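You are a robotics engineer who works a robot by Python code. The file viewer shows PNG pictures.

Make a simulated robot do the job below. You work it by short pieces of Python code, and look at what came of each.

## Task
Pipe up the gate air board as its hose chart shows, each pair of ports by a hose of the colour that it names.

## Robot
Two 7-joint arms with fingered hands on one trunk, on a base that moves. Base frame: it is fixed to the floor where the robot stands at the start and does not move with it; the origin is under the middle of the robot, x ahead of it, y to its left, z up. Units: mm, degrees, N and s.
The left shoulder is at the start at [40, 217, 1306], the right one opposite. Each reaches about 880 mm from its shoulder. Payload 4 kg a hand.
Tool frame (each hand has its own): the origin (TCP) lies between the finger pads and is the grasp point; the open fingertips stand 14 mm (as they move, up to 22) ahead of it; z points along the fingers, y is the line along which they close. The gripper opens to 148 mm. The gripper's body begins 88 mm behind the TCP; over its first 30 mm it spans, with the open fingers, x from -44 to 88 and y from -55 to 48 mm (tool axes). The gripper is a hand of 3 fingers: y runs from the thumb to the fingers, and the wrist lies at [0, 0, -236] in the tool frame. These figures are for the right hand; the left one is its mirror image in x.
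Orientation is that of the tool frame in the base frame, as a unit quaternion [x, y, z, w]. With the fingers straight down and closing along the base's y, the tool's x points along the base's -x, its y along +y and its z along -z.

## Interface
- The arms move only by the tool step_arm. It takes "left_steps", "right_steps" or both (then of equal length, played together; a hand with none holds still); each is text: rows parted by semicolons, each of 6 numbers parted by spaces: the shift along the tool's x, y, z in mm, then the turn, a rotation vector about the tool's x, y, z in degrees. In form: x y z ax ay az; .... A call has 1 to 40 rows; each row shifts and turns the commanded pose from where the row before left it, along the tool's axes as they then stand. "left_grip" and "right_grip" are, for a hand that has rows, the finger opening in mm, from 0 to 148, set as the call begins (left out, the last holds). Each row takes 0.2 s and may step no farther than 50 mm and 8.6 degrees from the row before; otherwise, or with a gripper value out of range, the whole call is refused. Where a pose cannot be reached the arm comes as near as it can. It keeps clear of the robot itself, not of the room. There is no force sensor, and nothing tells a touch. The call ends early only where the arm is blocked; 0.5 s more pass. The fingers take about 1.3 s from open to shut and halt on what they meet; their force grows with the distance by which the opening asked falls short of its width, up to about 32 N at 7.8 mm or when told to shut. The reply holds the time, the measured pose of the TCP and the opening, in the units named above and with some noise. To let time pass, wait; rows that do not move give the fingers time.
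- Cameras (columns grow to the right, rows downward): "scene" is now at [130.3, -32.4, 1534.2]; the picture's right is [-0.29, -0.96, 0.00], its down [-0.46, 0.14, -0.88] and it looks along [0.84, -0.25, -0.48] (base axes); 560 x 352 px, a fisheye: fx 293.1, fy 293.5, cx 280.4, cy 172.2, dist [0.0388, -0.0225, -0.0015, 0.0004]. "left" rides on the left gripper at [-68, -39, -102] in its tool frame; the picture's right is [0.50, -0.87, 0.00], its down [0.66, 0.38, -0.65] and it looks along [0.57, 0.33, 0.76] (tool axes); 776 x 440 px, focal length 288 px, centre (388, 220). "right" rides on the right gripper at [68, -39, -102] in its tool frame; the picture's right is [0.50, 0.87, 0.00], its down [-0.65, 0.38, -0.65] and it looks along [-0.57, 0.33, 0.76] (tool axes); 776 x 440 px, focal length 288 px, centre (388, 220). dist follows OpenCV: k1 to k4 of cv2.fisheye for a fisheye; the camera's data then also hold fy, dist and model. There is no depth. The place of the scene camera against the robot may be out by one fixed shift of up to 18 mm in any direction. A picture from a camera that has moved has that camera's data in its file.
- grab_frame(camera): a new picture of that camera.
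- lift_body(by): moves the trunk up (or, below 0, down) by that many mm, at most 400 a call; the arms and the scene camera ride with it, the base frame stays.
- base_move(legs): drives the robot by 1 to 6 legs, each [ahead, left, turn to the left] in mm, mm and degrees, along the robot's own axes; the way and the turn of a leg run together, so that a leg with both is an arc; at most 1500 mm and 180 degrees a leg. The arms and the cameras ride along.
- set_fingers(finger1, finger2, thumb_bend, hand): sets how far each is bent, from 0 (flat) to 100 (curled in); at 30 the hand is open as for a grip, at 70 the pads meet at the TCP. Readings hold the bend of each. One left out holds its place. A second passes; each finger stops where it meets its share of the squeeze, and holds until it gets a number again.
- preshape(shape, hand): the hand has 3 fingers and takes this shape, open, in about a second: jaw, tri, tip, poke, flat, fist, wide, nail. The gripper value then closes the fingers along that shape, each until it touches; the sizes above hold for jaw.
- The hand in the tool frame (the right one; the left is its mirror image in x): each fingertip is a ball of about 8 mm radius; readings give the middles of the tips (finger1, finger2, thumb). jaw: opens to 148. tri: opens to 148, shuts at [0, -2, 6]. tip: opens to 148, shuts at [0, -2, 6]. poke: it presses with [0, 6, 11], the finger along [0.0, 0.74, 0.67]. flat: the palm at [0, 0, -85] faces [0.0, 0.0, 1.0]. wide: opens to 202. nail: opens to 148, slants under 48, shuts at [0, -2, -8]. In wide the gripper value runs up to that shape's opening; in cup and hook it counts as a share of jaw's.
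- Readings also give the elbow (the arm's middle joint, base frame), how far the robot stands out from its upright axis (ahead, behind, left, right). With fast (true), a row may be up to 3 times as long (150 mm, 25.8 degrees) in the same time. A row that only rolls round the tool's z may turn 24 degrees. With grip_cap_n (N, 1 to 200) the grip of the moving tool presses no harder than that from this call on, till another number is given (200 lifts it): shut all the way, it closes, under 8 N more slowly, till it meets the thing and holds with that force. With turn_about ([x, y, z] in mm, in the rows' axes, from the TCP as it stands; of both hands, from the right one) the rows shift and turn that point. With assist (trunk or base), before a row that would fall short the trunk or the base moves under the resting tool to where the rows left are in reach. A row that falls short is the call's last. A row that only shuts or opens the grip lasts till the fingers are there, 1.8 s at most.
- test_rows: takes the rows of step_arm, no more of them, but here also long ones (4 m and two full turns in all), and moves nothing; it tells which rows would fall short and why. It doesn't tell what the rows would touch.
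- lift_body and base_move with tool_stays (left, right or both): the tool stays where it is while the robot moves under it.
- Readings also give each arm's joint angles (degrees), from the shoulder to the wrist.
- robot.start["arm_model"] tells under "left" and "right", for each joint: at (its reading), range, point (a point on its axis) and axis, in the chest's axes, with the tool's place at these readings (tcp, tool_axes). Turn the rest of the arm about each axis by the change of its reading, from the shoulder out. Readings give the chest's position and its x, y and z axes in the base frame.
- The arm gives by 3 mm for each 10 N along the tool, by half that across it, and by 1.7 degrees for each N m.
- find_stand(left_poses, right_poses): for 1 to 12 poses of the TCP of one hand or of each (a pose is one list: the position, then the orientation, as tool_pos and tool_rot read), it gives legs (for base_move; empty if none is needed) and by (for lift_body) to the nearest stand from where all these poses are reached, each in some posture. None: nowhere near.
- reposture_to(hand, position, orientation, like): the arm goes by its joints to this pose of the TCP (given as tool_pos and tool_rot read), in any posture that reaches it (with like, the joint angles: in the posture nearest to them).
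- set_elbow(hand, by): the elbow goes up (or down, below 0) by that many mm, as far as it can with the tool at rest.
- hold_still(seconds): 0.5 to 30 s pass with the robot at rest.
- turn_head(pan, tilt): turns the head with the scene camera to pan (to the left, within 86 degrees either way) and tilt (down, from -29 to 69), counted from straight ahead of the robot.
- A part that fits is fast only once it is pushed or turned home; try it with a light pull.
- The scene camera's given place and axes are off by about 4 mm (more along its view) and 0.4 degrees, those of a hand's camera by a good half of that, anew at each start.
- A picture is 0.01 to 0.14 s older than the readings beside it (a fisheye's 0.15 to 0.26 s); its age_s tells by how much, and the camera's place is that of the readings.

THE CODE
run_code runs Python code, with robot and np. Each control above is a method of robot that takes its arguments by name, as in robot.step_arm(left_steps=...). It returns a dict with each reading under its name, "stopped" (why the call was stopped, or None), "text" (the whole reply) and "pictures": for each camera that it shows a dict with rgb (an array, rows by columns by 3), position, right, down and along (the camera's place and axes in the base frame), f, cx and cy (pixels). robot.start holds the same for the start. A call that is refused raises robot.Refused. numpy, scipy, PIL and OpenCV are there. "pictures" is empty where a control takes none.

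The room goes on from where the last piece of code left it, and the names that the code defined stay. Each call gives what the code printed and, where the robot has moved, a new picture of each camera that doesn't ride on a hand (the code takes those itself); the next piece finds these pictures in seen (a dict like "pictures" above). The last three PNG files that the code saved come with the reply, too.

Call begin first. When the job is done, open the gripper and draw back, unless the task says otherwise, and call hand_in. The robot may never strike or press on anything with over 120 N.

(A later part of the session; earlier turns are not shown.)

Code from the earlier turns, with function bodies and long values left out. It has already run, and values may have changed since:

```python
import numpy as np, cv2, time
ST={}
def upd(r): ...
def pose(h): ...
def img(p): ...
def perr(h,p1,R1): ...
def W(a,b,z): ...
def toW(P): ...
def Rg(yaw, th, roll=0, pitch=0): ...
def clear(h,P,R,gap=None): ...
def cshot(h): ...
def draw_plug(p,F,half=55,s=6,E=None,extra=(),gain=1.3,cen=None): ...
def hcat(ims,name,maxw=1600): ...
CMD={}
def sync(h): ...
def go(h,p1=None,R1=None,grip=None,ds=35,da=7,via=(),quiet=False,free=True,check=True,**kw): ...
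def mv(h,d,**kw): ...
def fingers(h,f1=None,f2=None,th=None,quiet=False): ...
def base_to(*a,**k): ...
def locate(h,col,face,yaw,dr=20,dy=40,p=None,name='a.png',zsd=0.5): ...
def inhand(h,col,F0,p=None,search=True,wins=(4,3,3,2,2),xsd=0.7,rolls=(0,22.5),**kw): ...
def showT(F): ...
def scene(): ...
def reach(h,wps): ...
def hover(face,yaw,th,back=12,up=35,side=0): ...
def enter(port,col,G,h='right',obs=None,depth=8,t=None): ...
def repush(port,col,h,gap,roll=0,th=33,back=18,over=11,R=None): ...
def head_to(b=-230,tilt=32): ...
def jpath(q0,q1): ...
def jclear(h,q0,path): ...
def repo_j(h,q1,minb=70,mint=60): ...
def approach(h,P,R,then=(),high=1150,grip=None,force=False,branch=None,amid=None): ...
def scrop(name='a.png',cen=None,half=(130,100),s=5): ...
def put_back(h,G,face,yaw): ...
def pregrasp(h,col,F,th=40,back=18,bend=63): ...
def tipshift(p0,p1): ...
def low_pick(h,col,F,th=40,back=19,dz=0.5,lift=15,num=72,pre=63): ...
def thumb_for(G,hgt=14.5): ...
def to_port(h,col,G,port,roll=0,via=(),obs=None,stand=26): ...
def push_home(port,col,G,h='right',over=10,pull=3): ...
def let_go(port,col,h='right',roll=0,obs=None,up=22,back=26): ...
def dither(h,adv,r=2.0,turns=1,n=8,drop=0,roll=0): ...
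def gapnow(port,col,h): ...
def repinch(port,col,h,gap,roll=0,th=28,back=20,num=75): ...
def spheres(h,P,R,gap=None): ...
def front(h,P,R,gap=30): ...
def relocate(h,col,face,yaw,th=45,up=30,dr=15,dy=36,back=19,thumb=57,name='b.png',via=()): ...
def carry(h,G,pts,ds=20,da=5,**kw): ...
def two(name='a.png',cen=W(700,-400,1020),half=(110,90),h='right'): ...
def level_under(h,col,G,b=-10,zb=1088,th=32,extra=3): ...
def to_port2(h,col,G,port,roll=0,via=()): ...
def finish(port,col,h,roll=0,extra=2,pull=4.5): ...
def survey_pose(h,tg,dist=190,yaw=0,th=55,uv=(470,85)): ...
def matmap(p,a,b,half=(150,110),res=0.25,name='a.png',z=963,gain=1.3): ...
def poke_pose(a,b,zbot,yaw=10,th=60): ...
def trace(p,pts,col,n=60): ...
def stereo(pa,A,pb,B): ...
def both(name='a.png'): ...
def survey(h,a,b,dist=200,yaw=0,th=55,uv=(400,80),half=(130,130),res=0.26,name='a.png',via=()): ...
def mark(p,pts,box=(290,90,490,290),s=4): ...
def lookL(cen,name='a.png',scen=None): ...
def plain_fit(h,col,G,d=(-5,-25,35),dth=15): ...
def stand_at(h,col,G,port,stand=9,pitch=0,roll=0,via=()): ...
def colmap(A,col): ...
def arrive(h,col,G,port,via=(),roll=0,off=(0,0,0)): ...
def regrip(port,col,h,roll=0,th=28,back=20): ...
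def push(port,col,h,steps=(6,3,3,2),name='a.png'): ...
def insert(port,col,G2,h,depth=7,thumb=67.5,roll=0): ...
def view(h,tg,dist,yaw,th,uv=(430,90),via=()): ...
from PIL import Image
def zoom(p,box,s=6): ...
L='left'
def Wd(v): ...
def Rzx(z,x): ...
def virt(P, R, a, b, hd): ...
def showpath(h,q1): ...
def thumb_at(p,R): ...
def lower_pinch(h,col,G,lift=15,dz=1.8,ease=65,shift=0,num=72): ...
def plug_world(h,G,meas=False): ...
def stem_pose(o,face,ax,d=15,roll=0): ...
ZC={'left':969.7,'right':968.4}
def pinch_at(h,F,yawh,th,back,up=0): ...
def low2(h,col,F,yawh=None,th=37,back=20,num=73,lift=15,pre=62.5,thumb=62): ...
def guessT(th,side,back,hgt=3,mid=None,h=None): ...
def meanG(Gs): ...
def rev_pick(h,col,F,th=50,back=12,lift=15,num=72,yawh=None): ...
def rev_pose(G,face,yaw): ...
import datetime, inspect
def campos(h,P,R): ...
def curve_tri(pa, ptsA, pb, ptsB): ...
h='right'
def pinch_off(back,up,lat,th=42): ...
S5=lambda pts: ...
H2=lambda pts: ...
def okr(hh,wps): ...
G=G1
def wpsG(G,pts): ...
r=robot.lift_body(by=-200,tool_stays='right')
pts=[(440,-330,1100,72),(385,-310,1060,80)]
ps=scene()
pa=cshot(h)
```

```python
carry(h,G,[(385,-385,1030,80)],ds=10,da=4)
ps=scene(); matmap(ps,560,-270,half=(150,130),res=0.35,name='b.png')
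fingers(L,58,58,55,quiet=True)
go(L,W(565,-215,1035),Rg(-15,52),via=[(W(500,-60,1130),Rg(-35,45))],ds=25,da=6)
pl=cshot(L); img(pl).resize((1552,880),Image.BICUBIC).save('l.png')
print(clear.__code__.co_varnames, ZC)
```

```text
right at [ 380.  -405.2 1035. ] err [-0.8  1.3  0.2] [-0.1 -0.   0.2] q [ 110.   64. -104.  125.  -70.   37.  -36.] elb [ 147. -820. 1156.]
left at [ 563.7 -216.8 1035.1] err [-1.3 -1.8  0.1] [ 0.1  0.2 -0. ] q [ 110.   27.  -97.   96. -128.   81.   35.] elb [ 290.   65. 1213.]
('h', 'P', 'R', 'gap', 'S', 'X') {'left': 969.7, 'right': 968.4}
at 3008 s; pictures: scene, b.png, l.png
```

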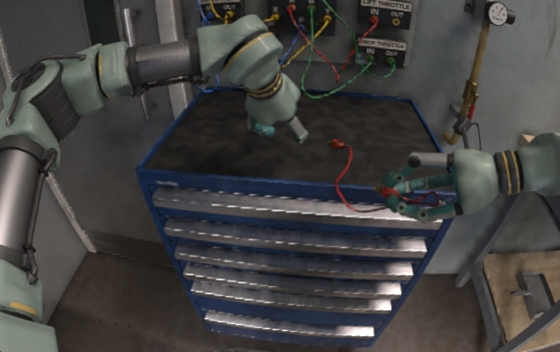

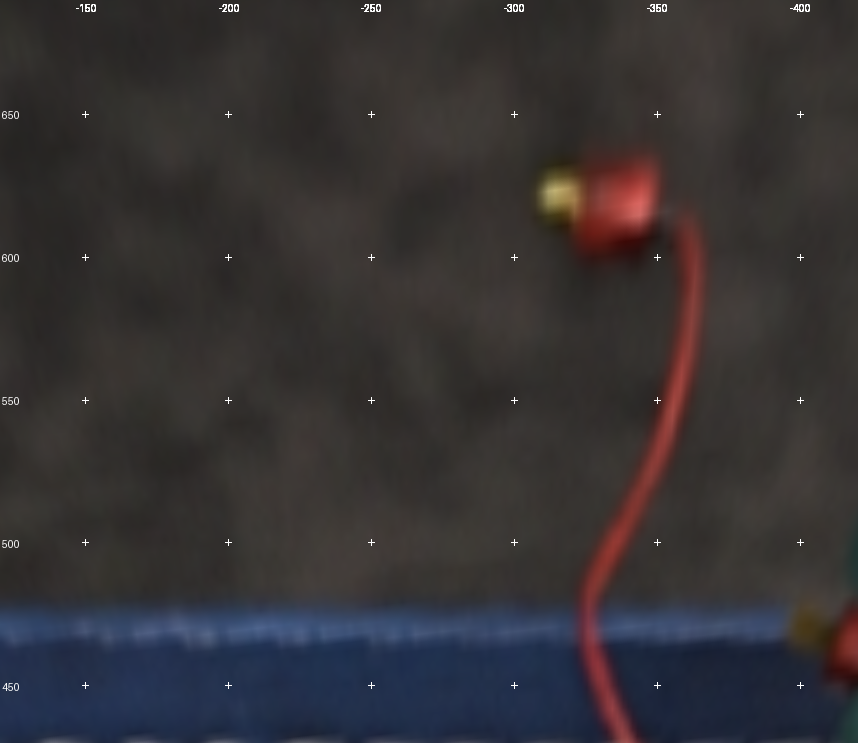

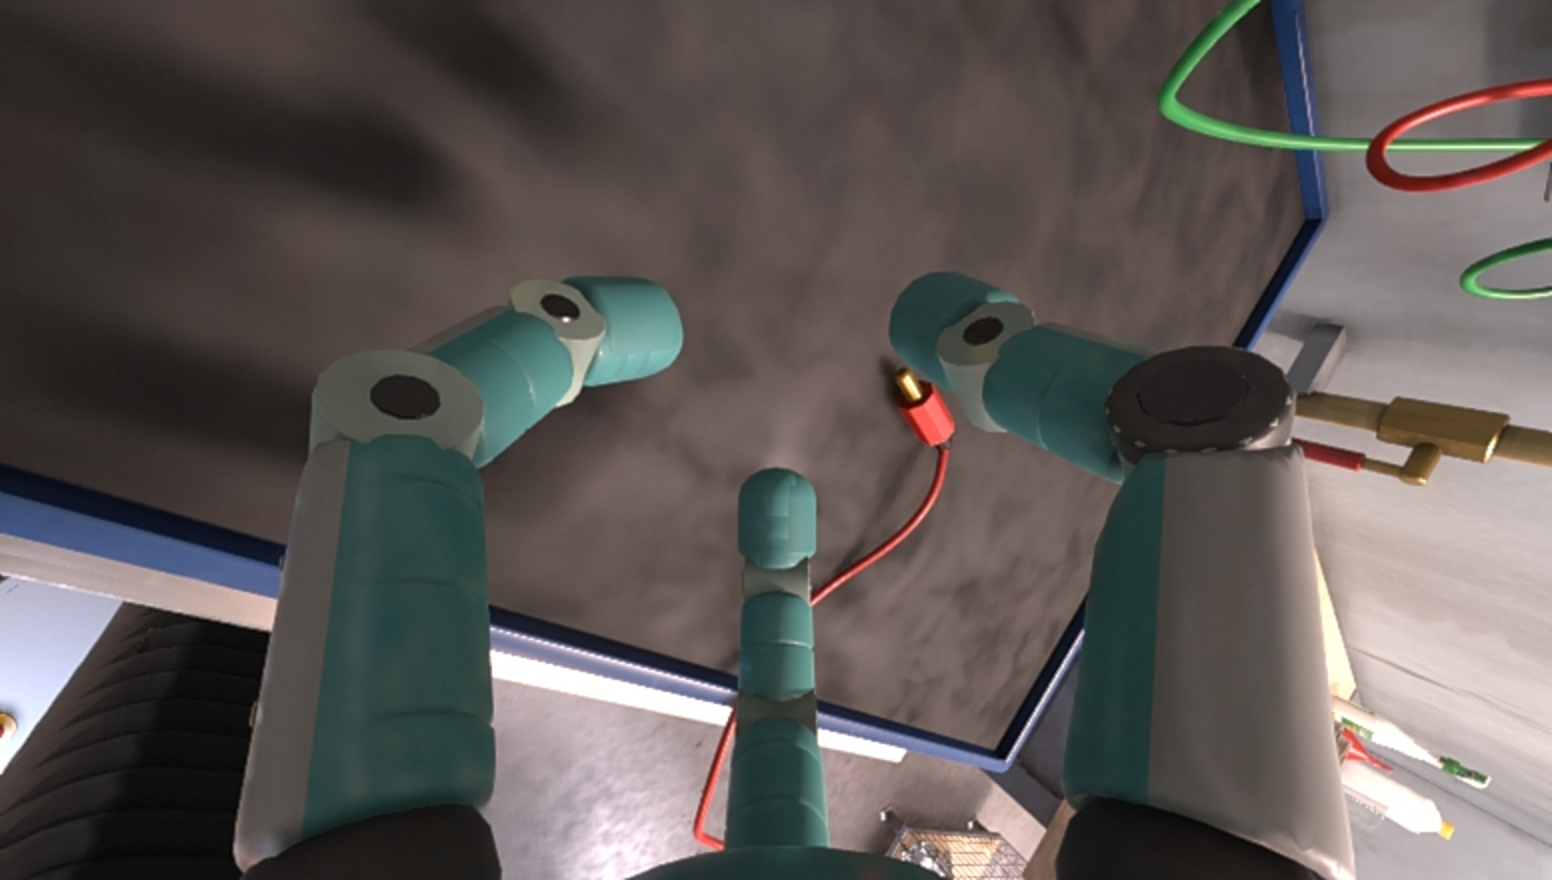

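```python
F1=locate(L,'red',W(613,-324,968),80,dr=16,dy=30,p=pl,name='a.png')
for th in (80,70,60):
  for yw in (F1['yaw'],60):
    P,R=pinch_at(L,F1,yw,th,12,25)
    print(th,round(yw),okr(L,[(W(595,-300,1040),Rg(20,th)),(P,R),(P-W(0,0,25),R),(W(630,-362,985),Rg(-10,th))]))
```

```text
score 1.21 face [ 611.2 -318.1  968. ] yaw 78.1 pitch 0.1 n 42 17 med 0.18 inl 1.00 sd [0.1 0.2 0.2 1.8 0.5 0.4]
80 78 (row 3: the arm is stretched; short by 6.0 mm and 3.0 degrees; no clea
80 60 (row 3: the arm is stretched; short by 6.0 mm and 3.0 degrees; no clea
70 78 (row 3: joint 2 at its end (1 is at the shoulder); short by 4.0 mm and
70 60 (row 4: joint 2 at its end (1 is at the shoulder); short by 16.0 mm an
60 78 (row 4: joint 2 at its end (1 is at the shoulder); short by 11.0 mm an
60 60 (row 4: joint 2 at its end (1 is at the shoulder); short by 5.0 mm and
at 3008 s; pictures: scene, a.png
```

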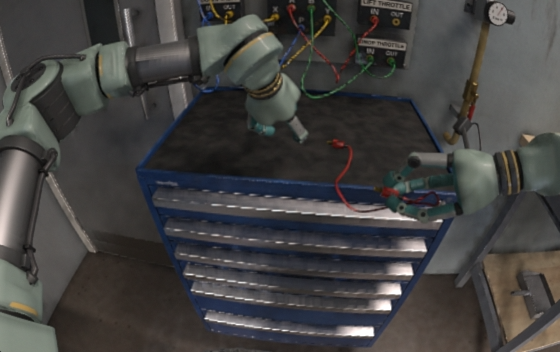

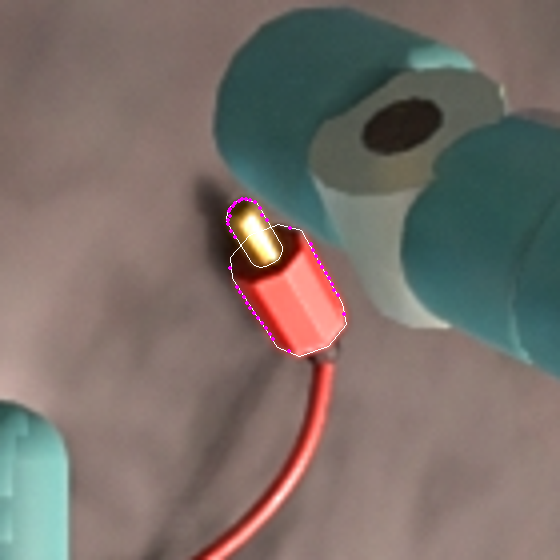

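```python
fingers(L,50,66,50)
tip2=np.array(ST['left_fingertips'][1]); print(tip2)
J=toW(F1['P']-34*F1['R'][:,0]); print(J)
Rn=Rg(-20,50)
def ball(ang,z=970.5,rho=33):
    X=W(J[0]+rho*np.cos(np.radians(ang)),J[1]+rho*np.sin(np.radians(ang)),z); return X-Rn@tip2,Rn
wp=[ball(a) for a in (110,95,80,65,50,35,27)]
print(okr(L,[ball(128,1000),ball(128)]+wp))
go(L,*ball(128,995),ds=15,quiet=True)
go(L,*ball(128),ds=6,free=False)
pl=cshot(L); i1=zoom(pl,(300,80,520,300),3)
go(L,*wp[-1],via=wp[:-1],ds=5,free=False)
pl=cshot(L); hcat([i1,zoom(pl,(300,80,520,300),3)],'a.png')
```

```text
left bend [50.0, 66.0, 50.0] tips [[-39.3, 22.9, 5.2], [14.7, 8.5, 5.7], [0.2, -44.9, 6.0]]
[14.7  8.5  5.7]
[ 604.2 -351.4  967.9]
ok
left at [ 589.1 -312.3  984.7] err [-2.4  0.3  4.4] [ 0.4 -0.4  0.2] q [ 103.   14.  -98.   86. -132.   74.   39.] elb [ 320.  -10. 1179.]
left at [ 641.7 -322.2  983. ] err [0.4 1.3 2.7] [ 0.4 -0.6 -0.1] q [ 101.    9.  -97.   69. -126.   70.   28.] elb [ 325.  -48. 1165.]
at 3017 s; pictures: scene, a.png
```

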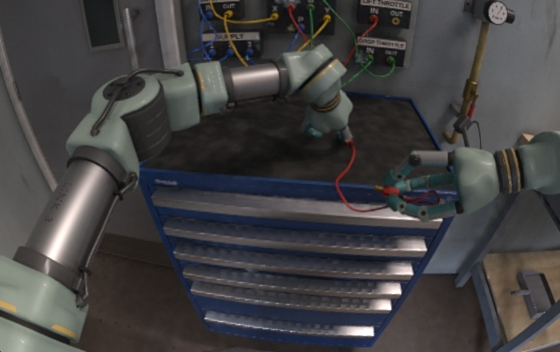

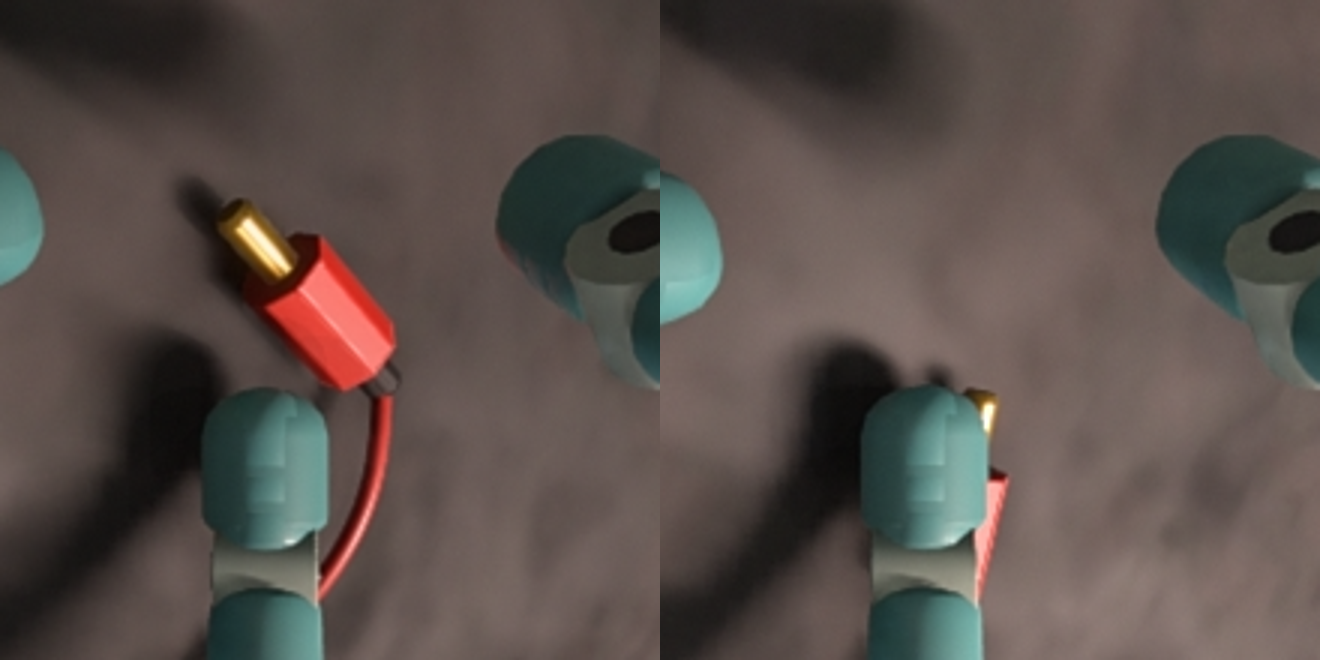

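```python
mv(L,Wd((0,6,32)),ds=8,free=False)
fingers(L,58,58,57,quiet=True)
P,R=hover(W(636,-358,968),-12,45,22,32,side=-8)
go(L,P,R,ds=12,da=5)
pl=cshot(L)
F1=locate(L,'red',W(636,-358,968),-10,dr=16,dy=36,p=pl,name=None)
hcat([img(pl).resize((1100,624),Image.BICUBIC),draw_plug(pl,F1,60,4,F1['E'][0])],'a.png')
matmap(pl,580,-360,half=(90,100),res=0.25,name='c.png',z=964,gain=1.2)
print(toW(CMD[L][0]+CMD[L][1]@np.array([0,0,-236])), toW(CMD[h][0]))
```

```text
left at [ 640.9 -317.9 1011.1] err [ 0.9 -0.2 -1.2] [ 0.2  0.1 -0. ] q [ 103.    9.  -96.   68. -124.   72.   25.] elb [ 321.  -42. 1177.]
left at [ 616.6 -362.3 1010.2] err [-0.  -0.2 -2.2] [ 0.2 -0.  -0.2] q [ 105.    4.  -99.   75. -136.   76.   46.] elb [ 323.  -76. 1190.]
score 1.26 face [ 631.9 -351.1  968. ] yaw 17.4 pitch -0.1 n 71 37 med 0.13 inl 0.87 sd [0.1 0.1 0.2 1.7 0.4 0.3]
[ 453.4 -327.5 1178.7] [ 380.5 -406.  1034.9]
at 3022 s; pictures: scene, a.png, c.png
```

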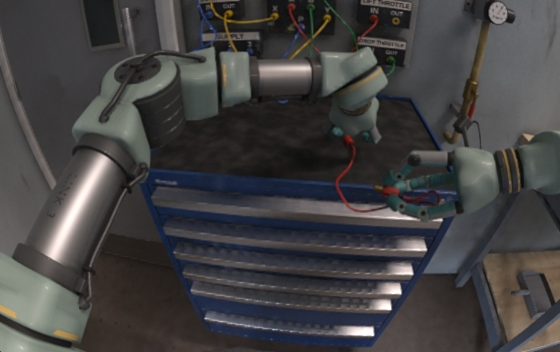

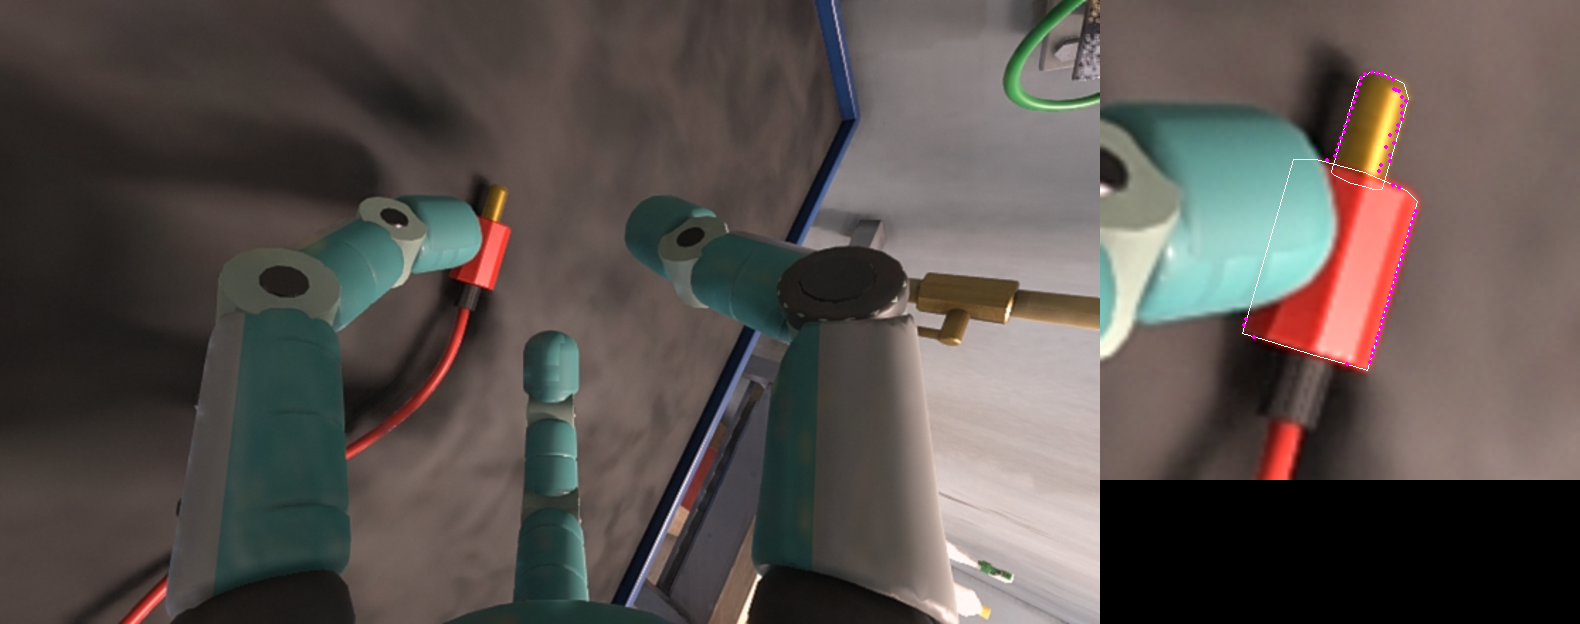

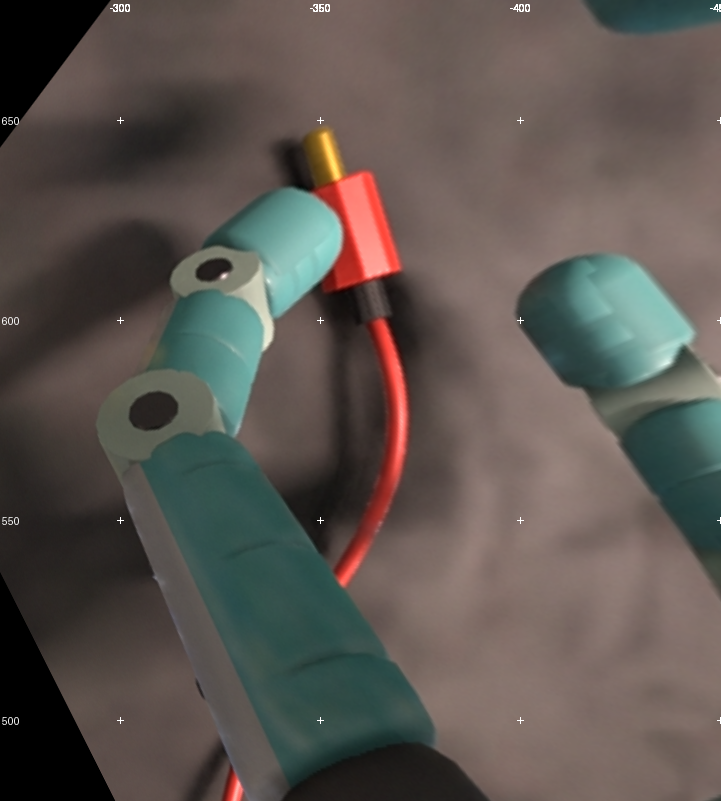

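```python
carry(h,G,[(345,-395,992,80)],ds=6,da=4)
pl=cshot(L)
F1=locate(L,'red',W(622,-353,968),10,dr=22,dy=36,p=pl,name=None)
hcat([img(pl).resize((1100,624),Image.BICUBIC),draw_plug(pl,F1,60,4,F1['E'][0])],'a.png')
matmap(pl,580,-360,half=(90,100),res=0.25,name='c.png',z=964,gain=1.2)
for yw in (-5,0,5,10): print(yw,okr(L,[pinch_at(L,F1,yw,37,19,14),pinch_at(L,F1,yw,37,19,0)]))
```

```text
right at [ 339.8 -417.1  996.2] err [-1.  -0.7 -0.6] [-0.1 -0.  -0.3] q [ 110.   70. -109.  134.  -77.   32.  -29.] elb [ 113. -836. 1144.]
score 1.35 face [ 613.2 -359.7  967.9] yaw 33.3 pitch 0.3 n 80 22 med 0.18 inl 0.86 sd [0.1 0.1 0.2 1.1 0.5 0.4]
-5 ok
0 ok
5 ok
10 ok
at 3026 s; pictures: scene, a.png, c.png
```

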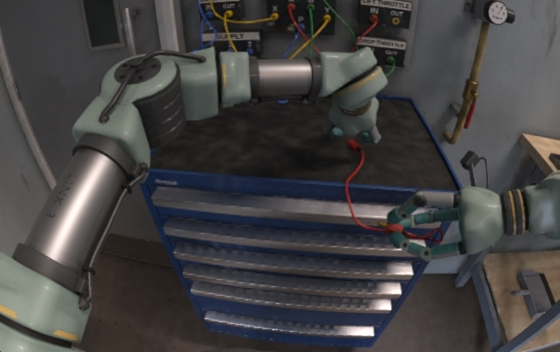

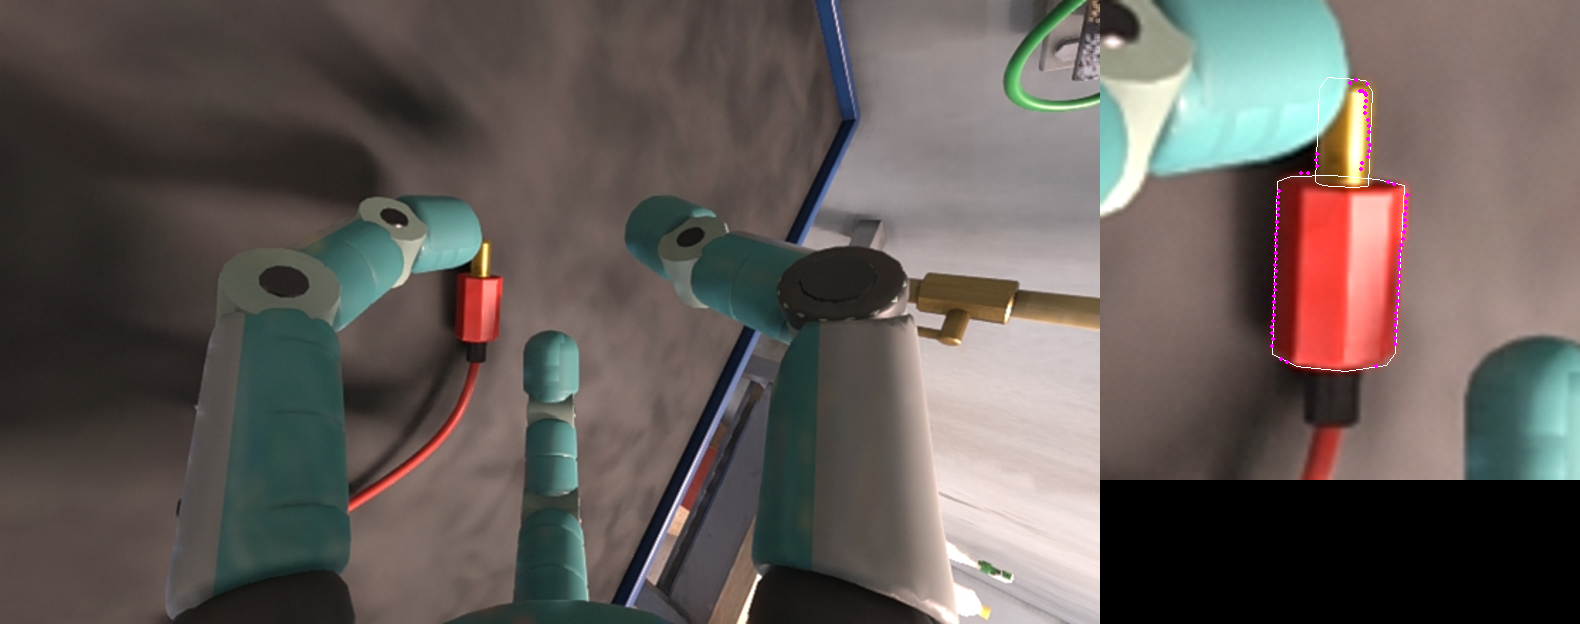

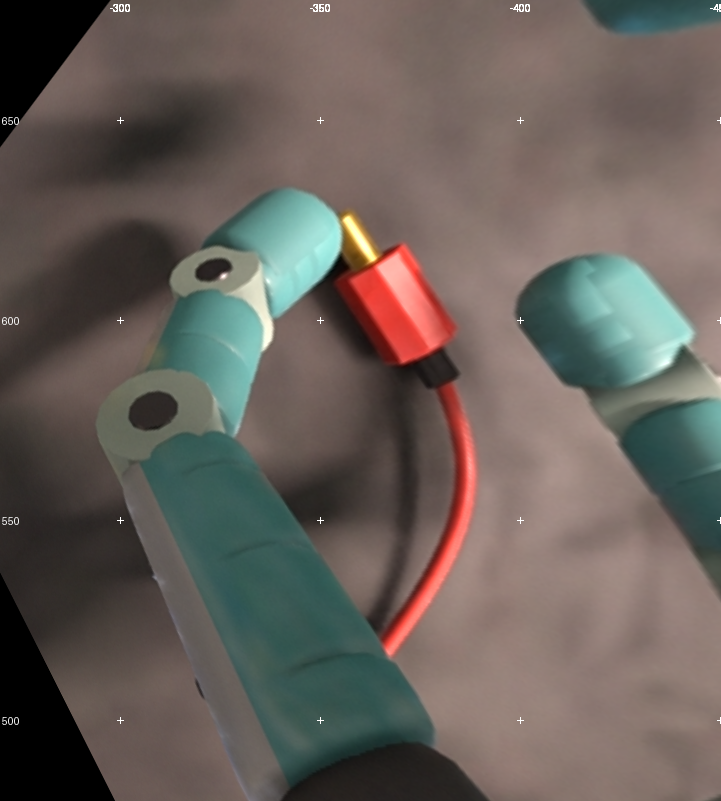

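```python
fingers(L,62,64,55)
tip2=np.array(ST['left_fingertips'][1])
J=toW(F1['P']-34*F1['R'][:,0]); print(J)
Rn=Rg(-15,48)
wp=[ball(a,972.5,32) for a in (70,55,40,27,17)]
go(L,*ball(84,995,32),ds=15,quiet=True)
go(L,*ball(84,972.5,32),ds=6,free=False)
go(L,*wp[-1],via=wp[:-1],ds=5,free=False)
mv(L,Wd((0,5,25)),ds=8,free=False,quiet=True)
fingers(L,58,58,57,quiet=True)
P,R=hover(W(618,-380,968),-8,42,22,26,side=-8)
go(L,P,R,ds=12,da=5)
pl=cshot(L)
F1=locate(L,'red',W(618,-380,968),0,dr=16,dy=36,p=pl,name=None)
hcat([img(pl).resize((1100,624),Image.BICUBIC),draw_plug(pl,F1,60,4,F1['E'][0])],'a.png')
matmap(pl,570,-380,half=(90,100),res=0.25,name='c.png',z=964,gain=1.2)
```

```text
left bend [62.0, 64.0, 55.0] tips [[-20.0, 10.8, 5.5], [17.3, 10.2, 5.0], [0.5, -36.6, 6.0]]
[ 584.8 -378.3  967.7]
left at [ 596.  -330.8  981.6] err [-0.7  0.1 -1.4] [ 0.2 -0.1 -0. ] q [ 103.   10.  -99.   84. -136.   76.   46.] elb [ 323.  -36. 1180.]
left at [ 623.6 -353.   981.2] err [-0.4  0.4 -1.8] [ 0.2 -0.1  0.1] q [ 102.    5.  -98.   73. -133.   73.   41.] elb [ 327.  -70. 1172.]
left at [ 598.5 -386.1 1006.6] err [ 0.2 -0.8  0. ] [-0.1 -0.1 -0.2] q [ 106.    0. -101.   78. -143.   81.   57.] elb [ 319.  -98. 1191.]
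score 1.45 face [ 621.4 -385.3  967.9] yaw 16.0 pitch -0.0 n 94 34 med 0.09 inl 0.91 sd [0.1 0.1 0.2 1.1 0.5 0.3]
at 3036 s; pictures: scene, a.png, c.png
```

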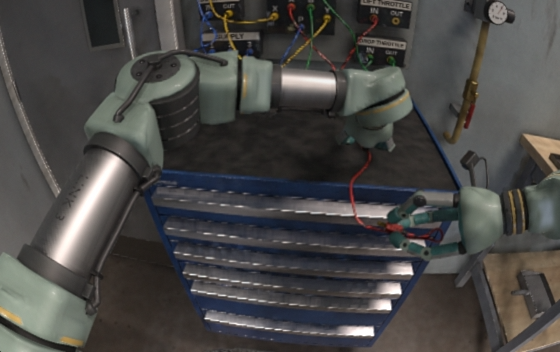

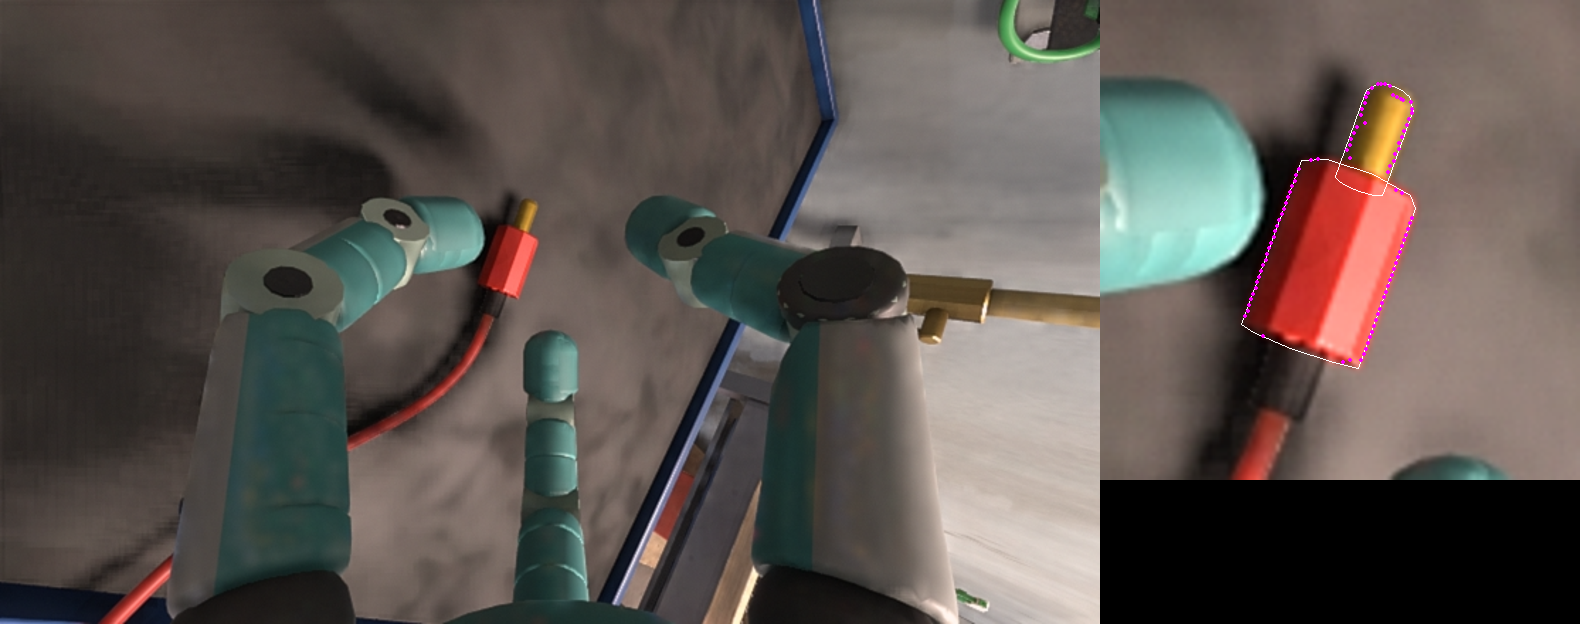

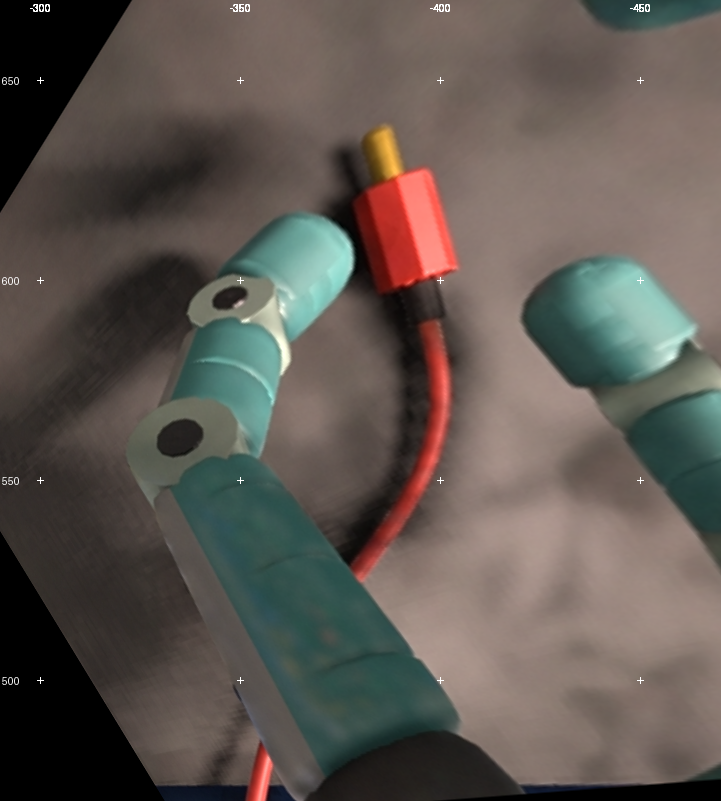

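```python
print(okr(L,[pinch_at(L,F1,3,38,19,14),pinch_at(L,F1,3,38,19,0)]))
go(L,*pinch_at(L,F1,3,38,19,16),ds=8,da=3)
ps=scene(); zoom(ps,(320,60,520,280),5).save('s.png')
print(toW(perr(h,*CMD[h])[0]))
```

```text
ok
left at [ 606.8 -389.8 1001.8] err [-1.1  0.5 -0.4] [ 0.2 -0.3 -0. ] q [ 107.   -7. -106.   72. -147.   86.   66.] elb [ 314. -143. 1194.]
[-0.6 -0.3 -0.5]
at 3037 s; pictures: scene, s.png
```

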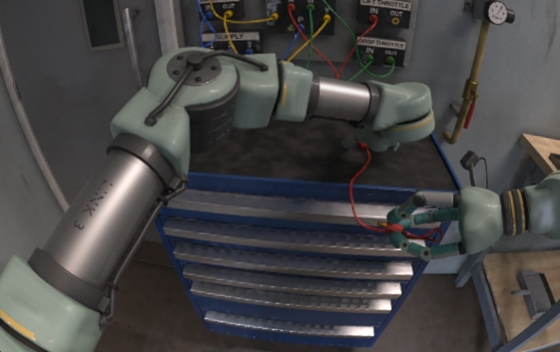

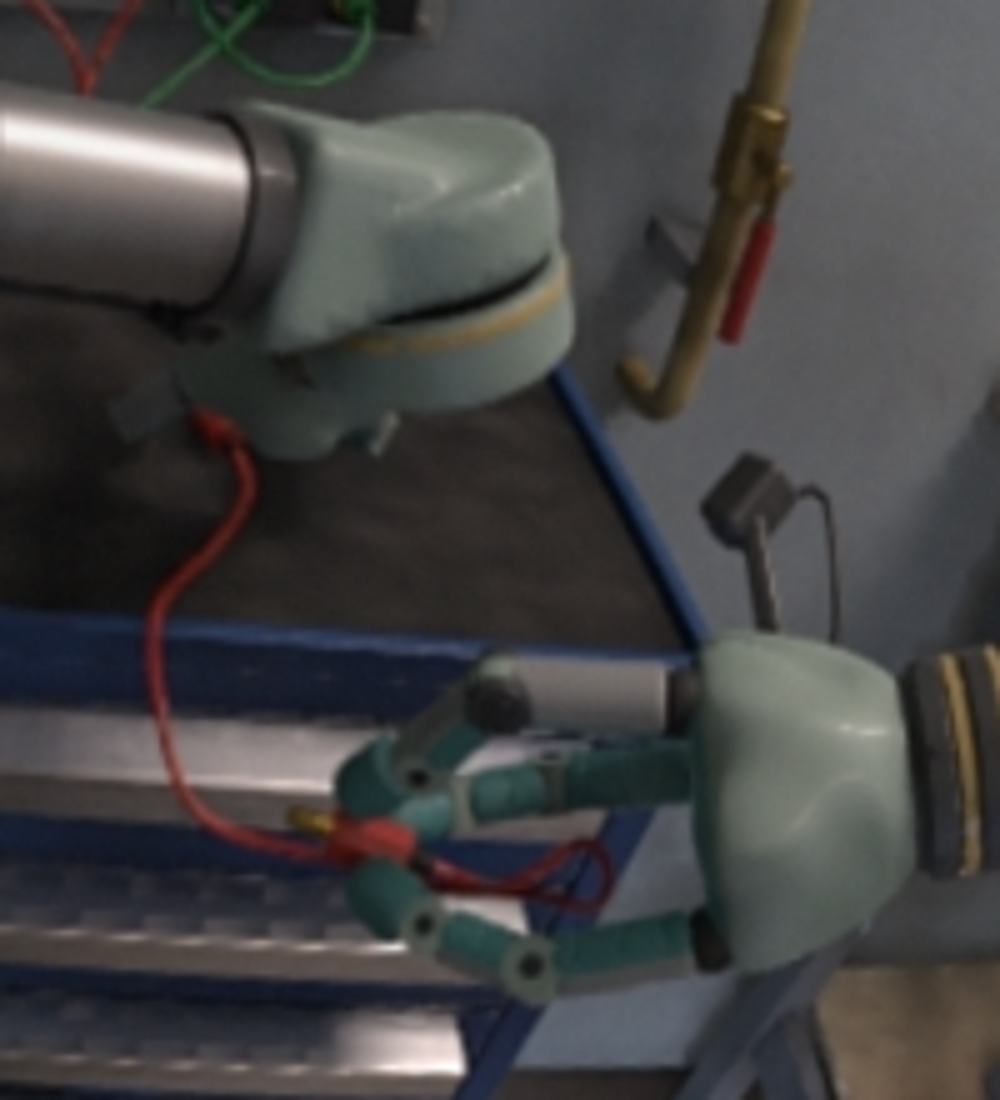

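```python
GR=G
GL=low2(L,'red',F1,yawh=5,back=19,th=37)
print(toW(perr(h,*CMD[h])[0]))
pl=cshot(L); img(pl).save('l.png')
```

```text
score 1.46 face [ 620.3 -385.9  968. ] yaw 15.6 pitch -0.1 n 73 31 med 0.10 inl 1.00 sd [0.1 0.1 0.2 1.3 0.4 0.3]
score 1.49 face [ 620.6 -385.   968. ] yaw 15.5 pitch 0.1 n 83 32 med 0.11 inl 1.00 sd [0.1 0.1 0.1 0.9 0.4 0.3]
left at [ 603.2 -391.4  980.5] err [-0.4 -1.4 -0.9] [-0.1  0.1 -0.1] q [ 105.   -8. -108.   73. -150.   88.   70.] elb [ 316. -147. 1182.]
left bend [67.0, 67.0, 56.0] tips [[-12.9, 2.5, 6.9], [13.3, 3.2, 7.4], [-0.6, -33.9, 5.8]]
   in tool: face [-1.8 -5.6 26.1] tip [ -3.2 -13.9  37.3] theta 36.4 side -5.9 pinch [-20.4  -0.2   4.5] n 69 28 med 0.11 sd [0.3 0.1 0.3 2.7 0.5 0.3]
[[-12.9, 2.5, 6.9], [13.3, 3.2, 7.4], [-0.4, -22.8, 5.3]]
[-0.5 -0.3 -0.7]
at 3048 s; pictures: scene, b.png, l.png
```

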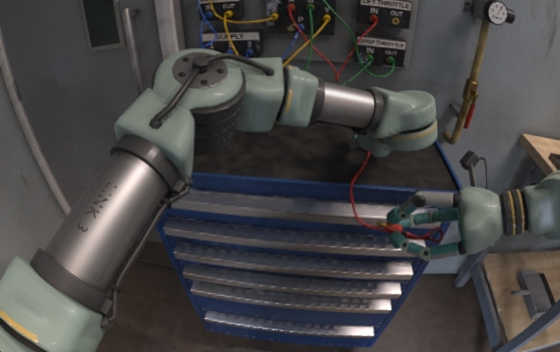

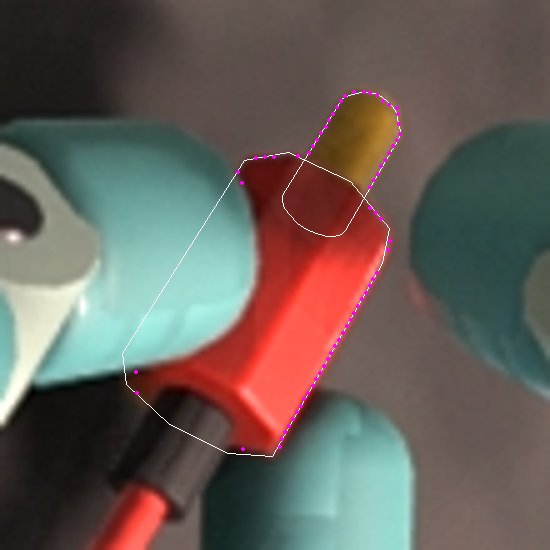

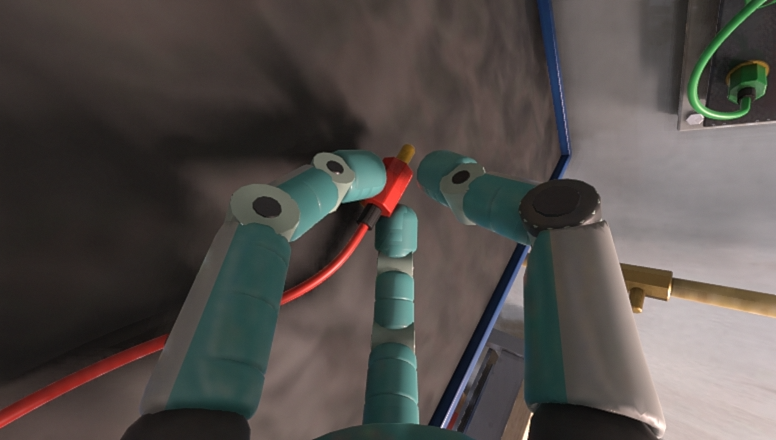

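```python
GL=lower_pinch(L,'red',GL,dz=1.0,shift=2,num=72,ease=64.5)
```

```text
left at [ 605.2 -388.2  979.9] err [-0.3  1.  -0.3] [-0.1  0.1 -0.1] q [ 105.   -8. -108.   73. -150.   88.   70.] elb [ 314. -149. 1182.]
left bend [68.0, 64.0, 56.0] tips [[-11.7, 1.5, 7.4], [15.1, 5.9, 10.8], [0.0, -33.8, 5.9]]
   in tool: face [-2.5 -5.2 25.3] tip [ -4.8 -13.   36.7] theta 34.2 side -9.5 pinch [-19.2   0.2   1.9] n 61 28 med 0.12 sd [0.3 0.1 0.3 2.9 0.4 0.5]
[[-11.9, 1.3, 7.4], [13.9, 6.4, 9.7], [0.2, -22.8, 5.6]]
at 3055 s; pictures: scene, b.png
```

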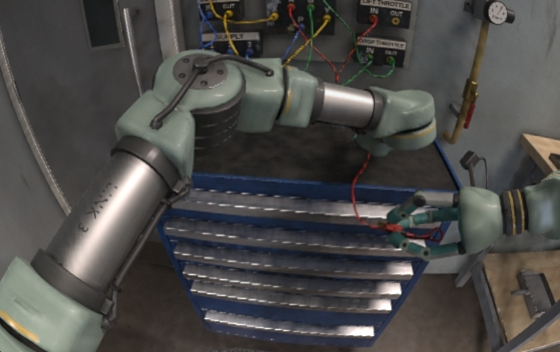

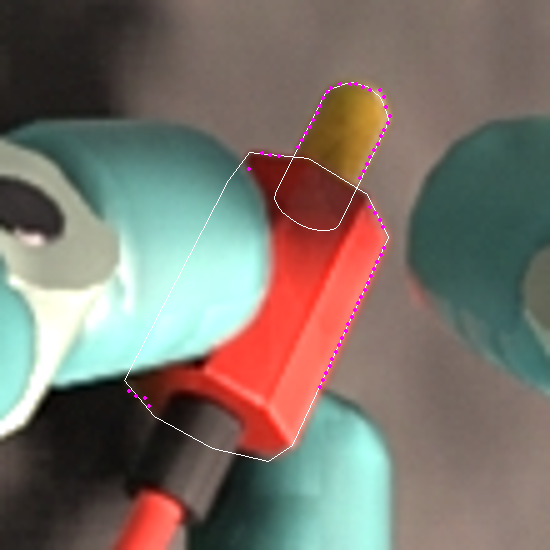

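```python
fingers(L,th=63.5,quiet=True)
carry(L,GL,[(610,-370,1020,8),(590,-310,1070,-8)],ds=10,da=4)
carry(h,GR,[(380,-420,1040,72),(440,-450,1070,58)],ds=10,da=4)
carry(L,GL,[(545,-260,1120,-15),(505,-230,1130,-18)],ds=10,da=4)
carry(h,GR,[(485,-445,1070,42)],ds=10,da=4)
head_to(-330,25)
ps=scene(); zoom(ps,(130,60,480,330),4).save('s.png')
p,GL1=inhand(L,'red',(GL['Pt'],GL['Rt']),dp=4,dx=0,dth=15,dsd=5); showT(GL1); i1=draw_plug(p,GL1,55,4,GL1['E'][0],gain=1.3); i3=img(p)
p,GR1=inhand(h,'red',(GR['Pt'],GR['Rt']),dp=4,dx=0,dth=15,dsd=5); showT(GR1); i2=draw_plug(p,GR1,55,4,GR1['E'][0],gain=1.3)
hcat([i1,i2],'a.png'); hcat([i3,img(p)],'b.png')
```

```text
left at [ 566.9 -304.9 1079.3] err [ 0.3 -0.2 -0.5] [0.2 0.2 0.1] q [ 116.   20. -104.  102. -142.   68.   64.] elb [ 288.   25. 1249.]
right at [ 426.9 -468.8 1074.8] err [-1.2 -0.5 -0. ] [-0.1  0.  -0.3] q [ 124.   68. -111.  125.  -94.   39.   -0.] elb [ 113. -831. 1180.]
left at [ 482.6 -220.7 1139.9] err [-0.3  0.   0.1] [ 0.1  0.1 -0.2] q [ 124.   40.  -99.  119. -127.   64.   50.] elb [ 216.  142. 1260.]
right at [ 470.3 -458.2 1075.5] err [1.8 1.1 0.7] [-0.1 -0.1 -0. ] q [ 123.   60. -111.  127. -128.   46.   38.] elb [ 150. -806. 1205.]
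   in tool: face [ 0.1 -7.  24.6] tip [ -0.9 -16.3  35.1] theta 41.5 side -4.0 pinch [-19.    0.    2.6] n 67 24 med 0.08 sd [0.2 0.2 0.2 1.1 0.2 0.6]
   in tool: face [-0.3 -8.9 20. ] tip [ -0.6 -18.   30.7] theta 40.1 side -1.3 pinch [-17.5   0.1  -0.6] n 44 17 med 0.08 sd [0.1 0.4 0.3 1.6 0.6 0.4]
at 3077 s; pictures: scene, s.png, a.png, b.png
```

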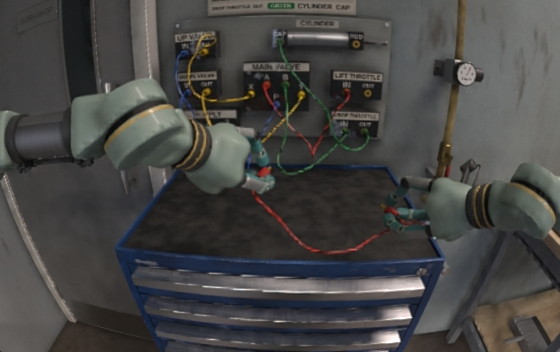

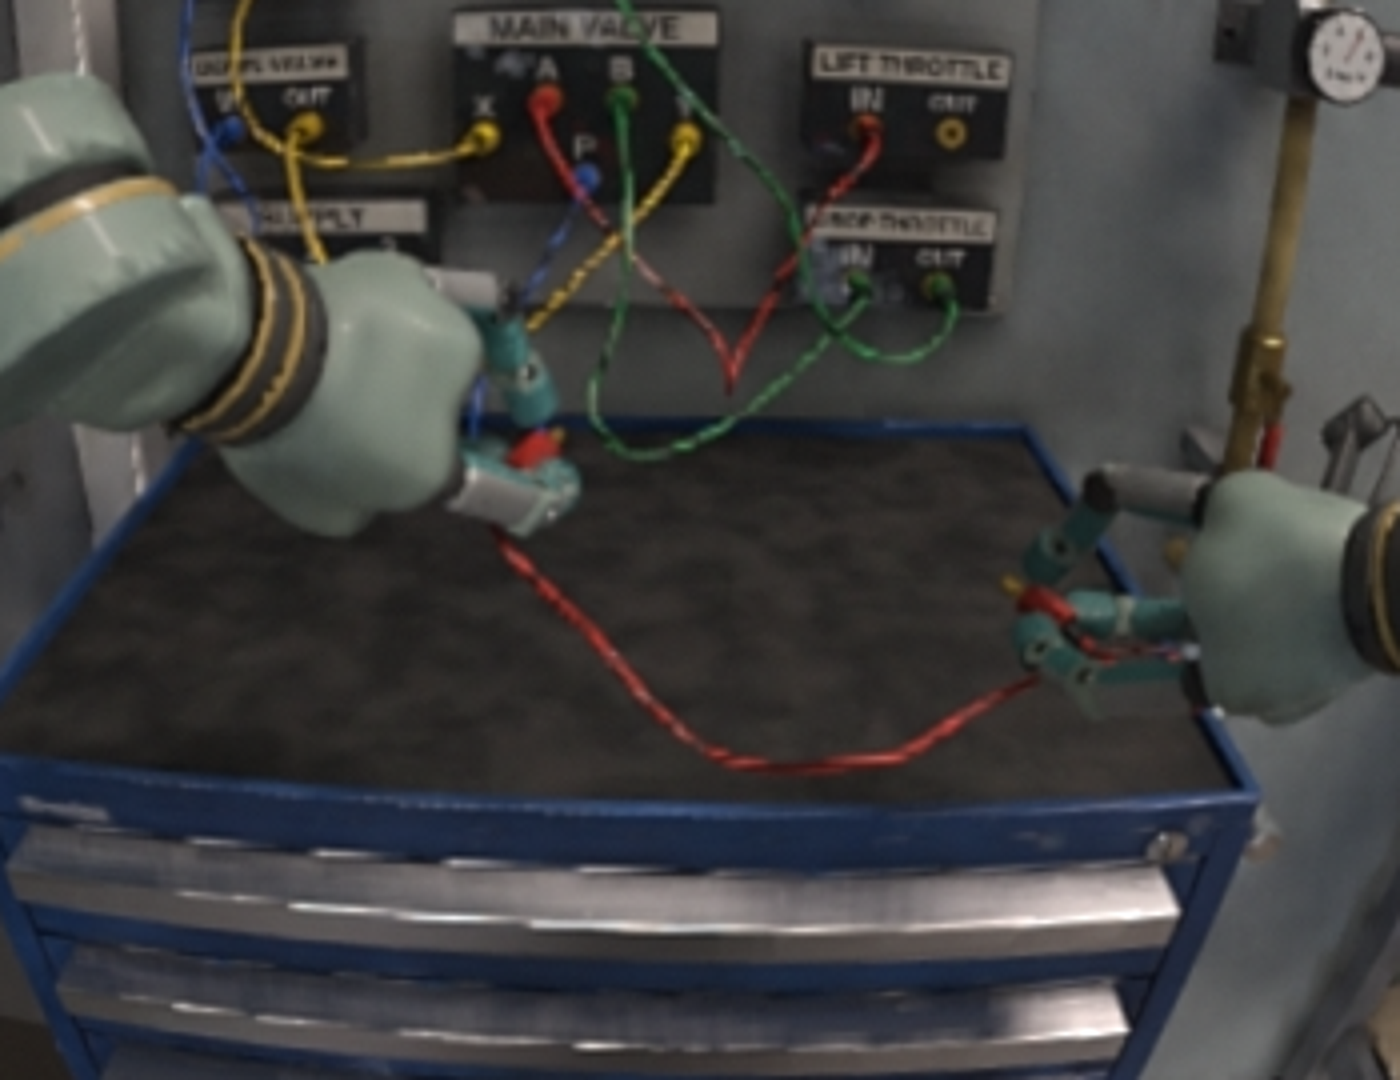

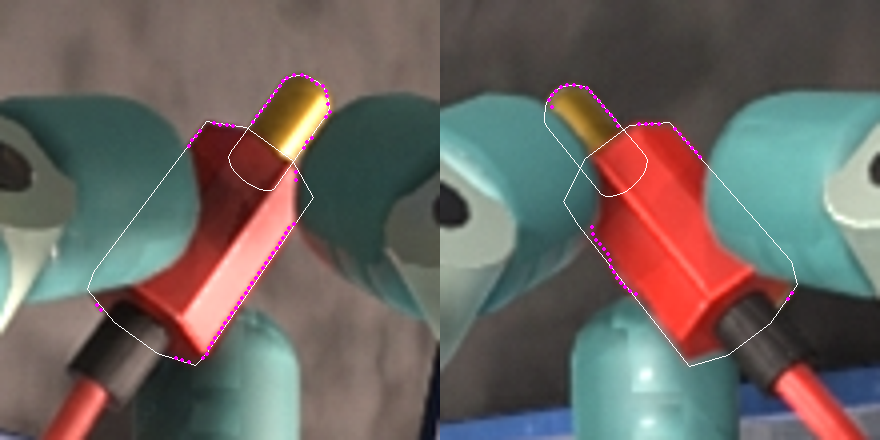

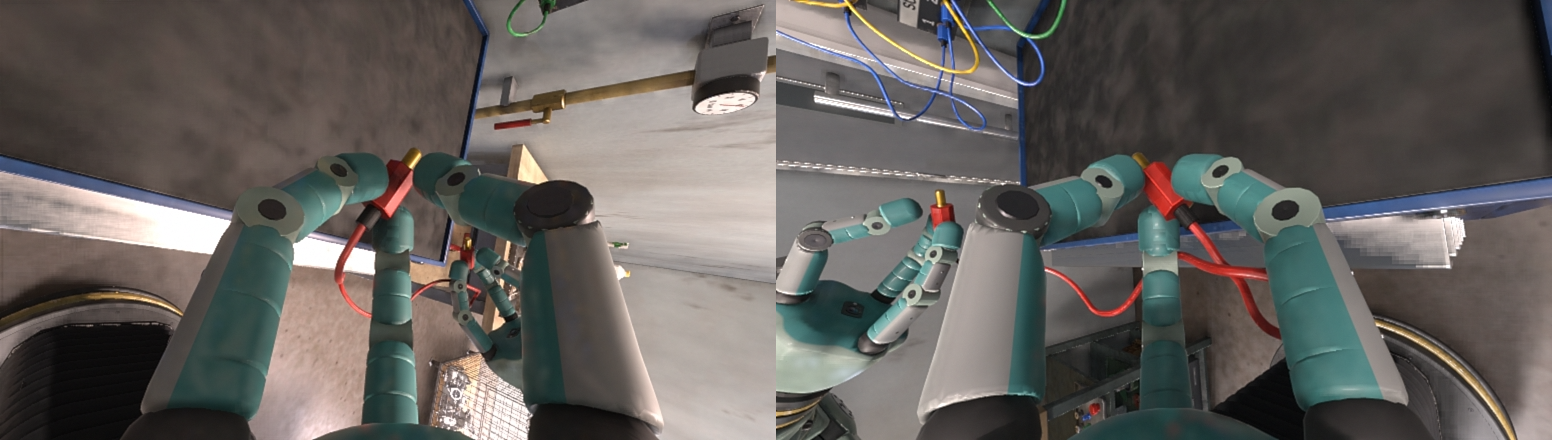

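```python
GL,GR=GL1,GR1
r=robot.lift_body(by=200); upd(r); print(r['stopped']); sync(L); sync(h)
base_to(90,-330,0); sync(L); sync(h)
print(toW(CMD[L][0]),toW(CMD[h][0]))
head_to(-380,28)
def plugW(hh,G):
    P,R=pose(hh); return toW(P+R@G['Pt']),toW(P+R@(G['Pt']-34*G['Rt'][:,0]))
print(plugW(L,GL),plugW(h,GR))
wR=wpsG(GR,[(700,-480,1245,15),(760,-477,1225,0),(808,-476.6,1214.5,0),(858,-476.6,1214.5,0)])
print(okr(h,wR))
wL=wpsG(GL,[(690,-290,1330,-20),(740,-400,1350,-5),(808,-436.7,1345.7,0),(858,-436.7,1345.7,0)])
print(okr(L,wL))
ps=scene(); zoom(ps,(130,40,480,310),4).save('s.png')
```

```text
None
base [  89.7 -329.8    0.4] None
[ 643.4 -264.  1341.3] [ 631.2 -502.7 1276.6]
(array([ 667.8, -275.5, 1332. ]), array([ 636.8, -262.2, 1327.5])) (array([ 649.7, -489.2, 1271.2]), array([ 622.6, -509. , 1265.8]))
ok
ok
at 3090 s; pictures: scene, s.png
```

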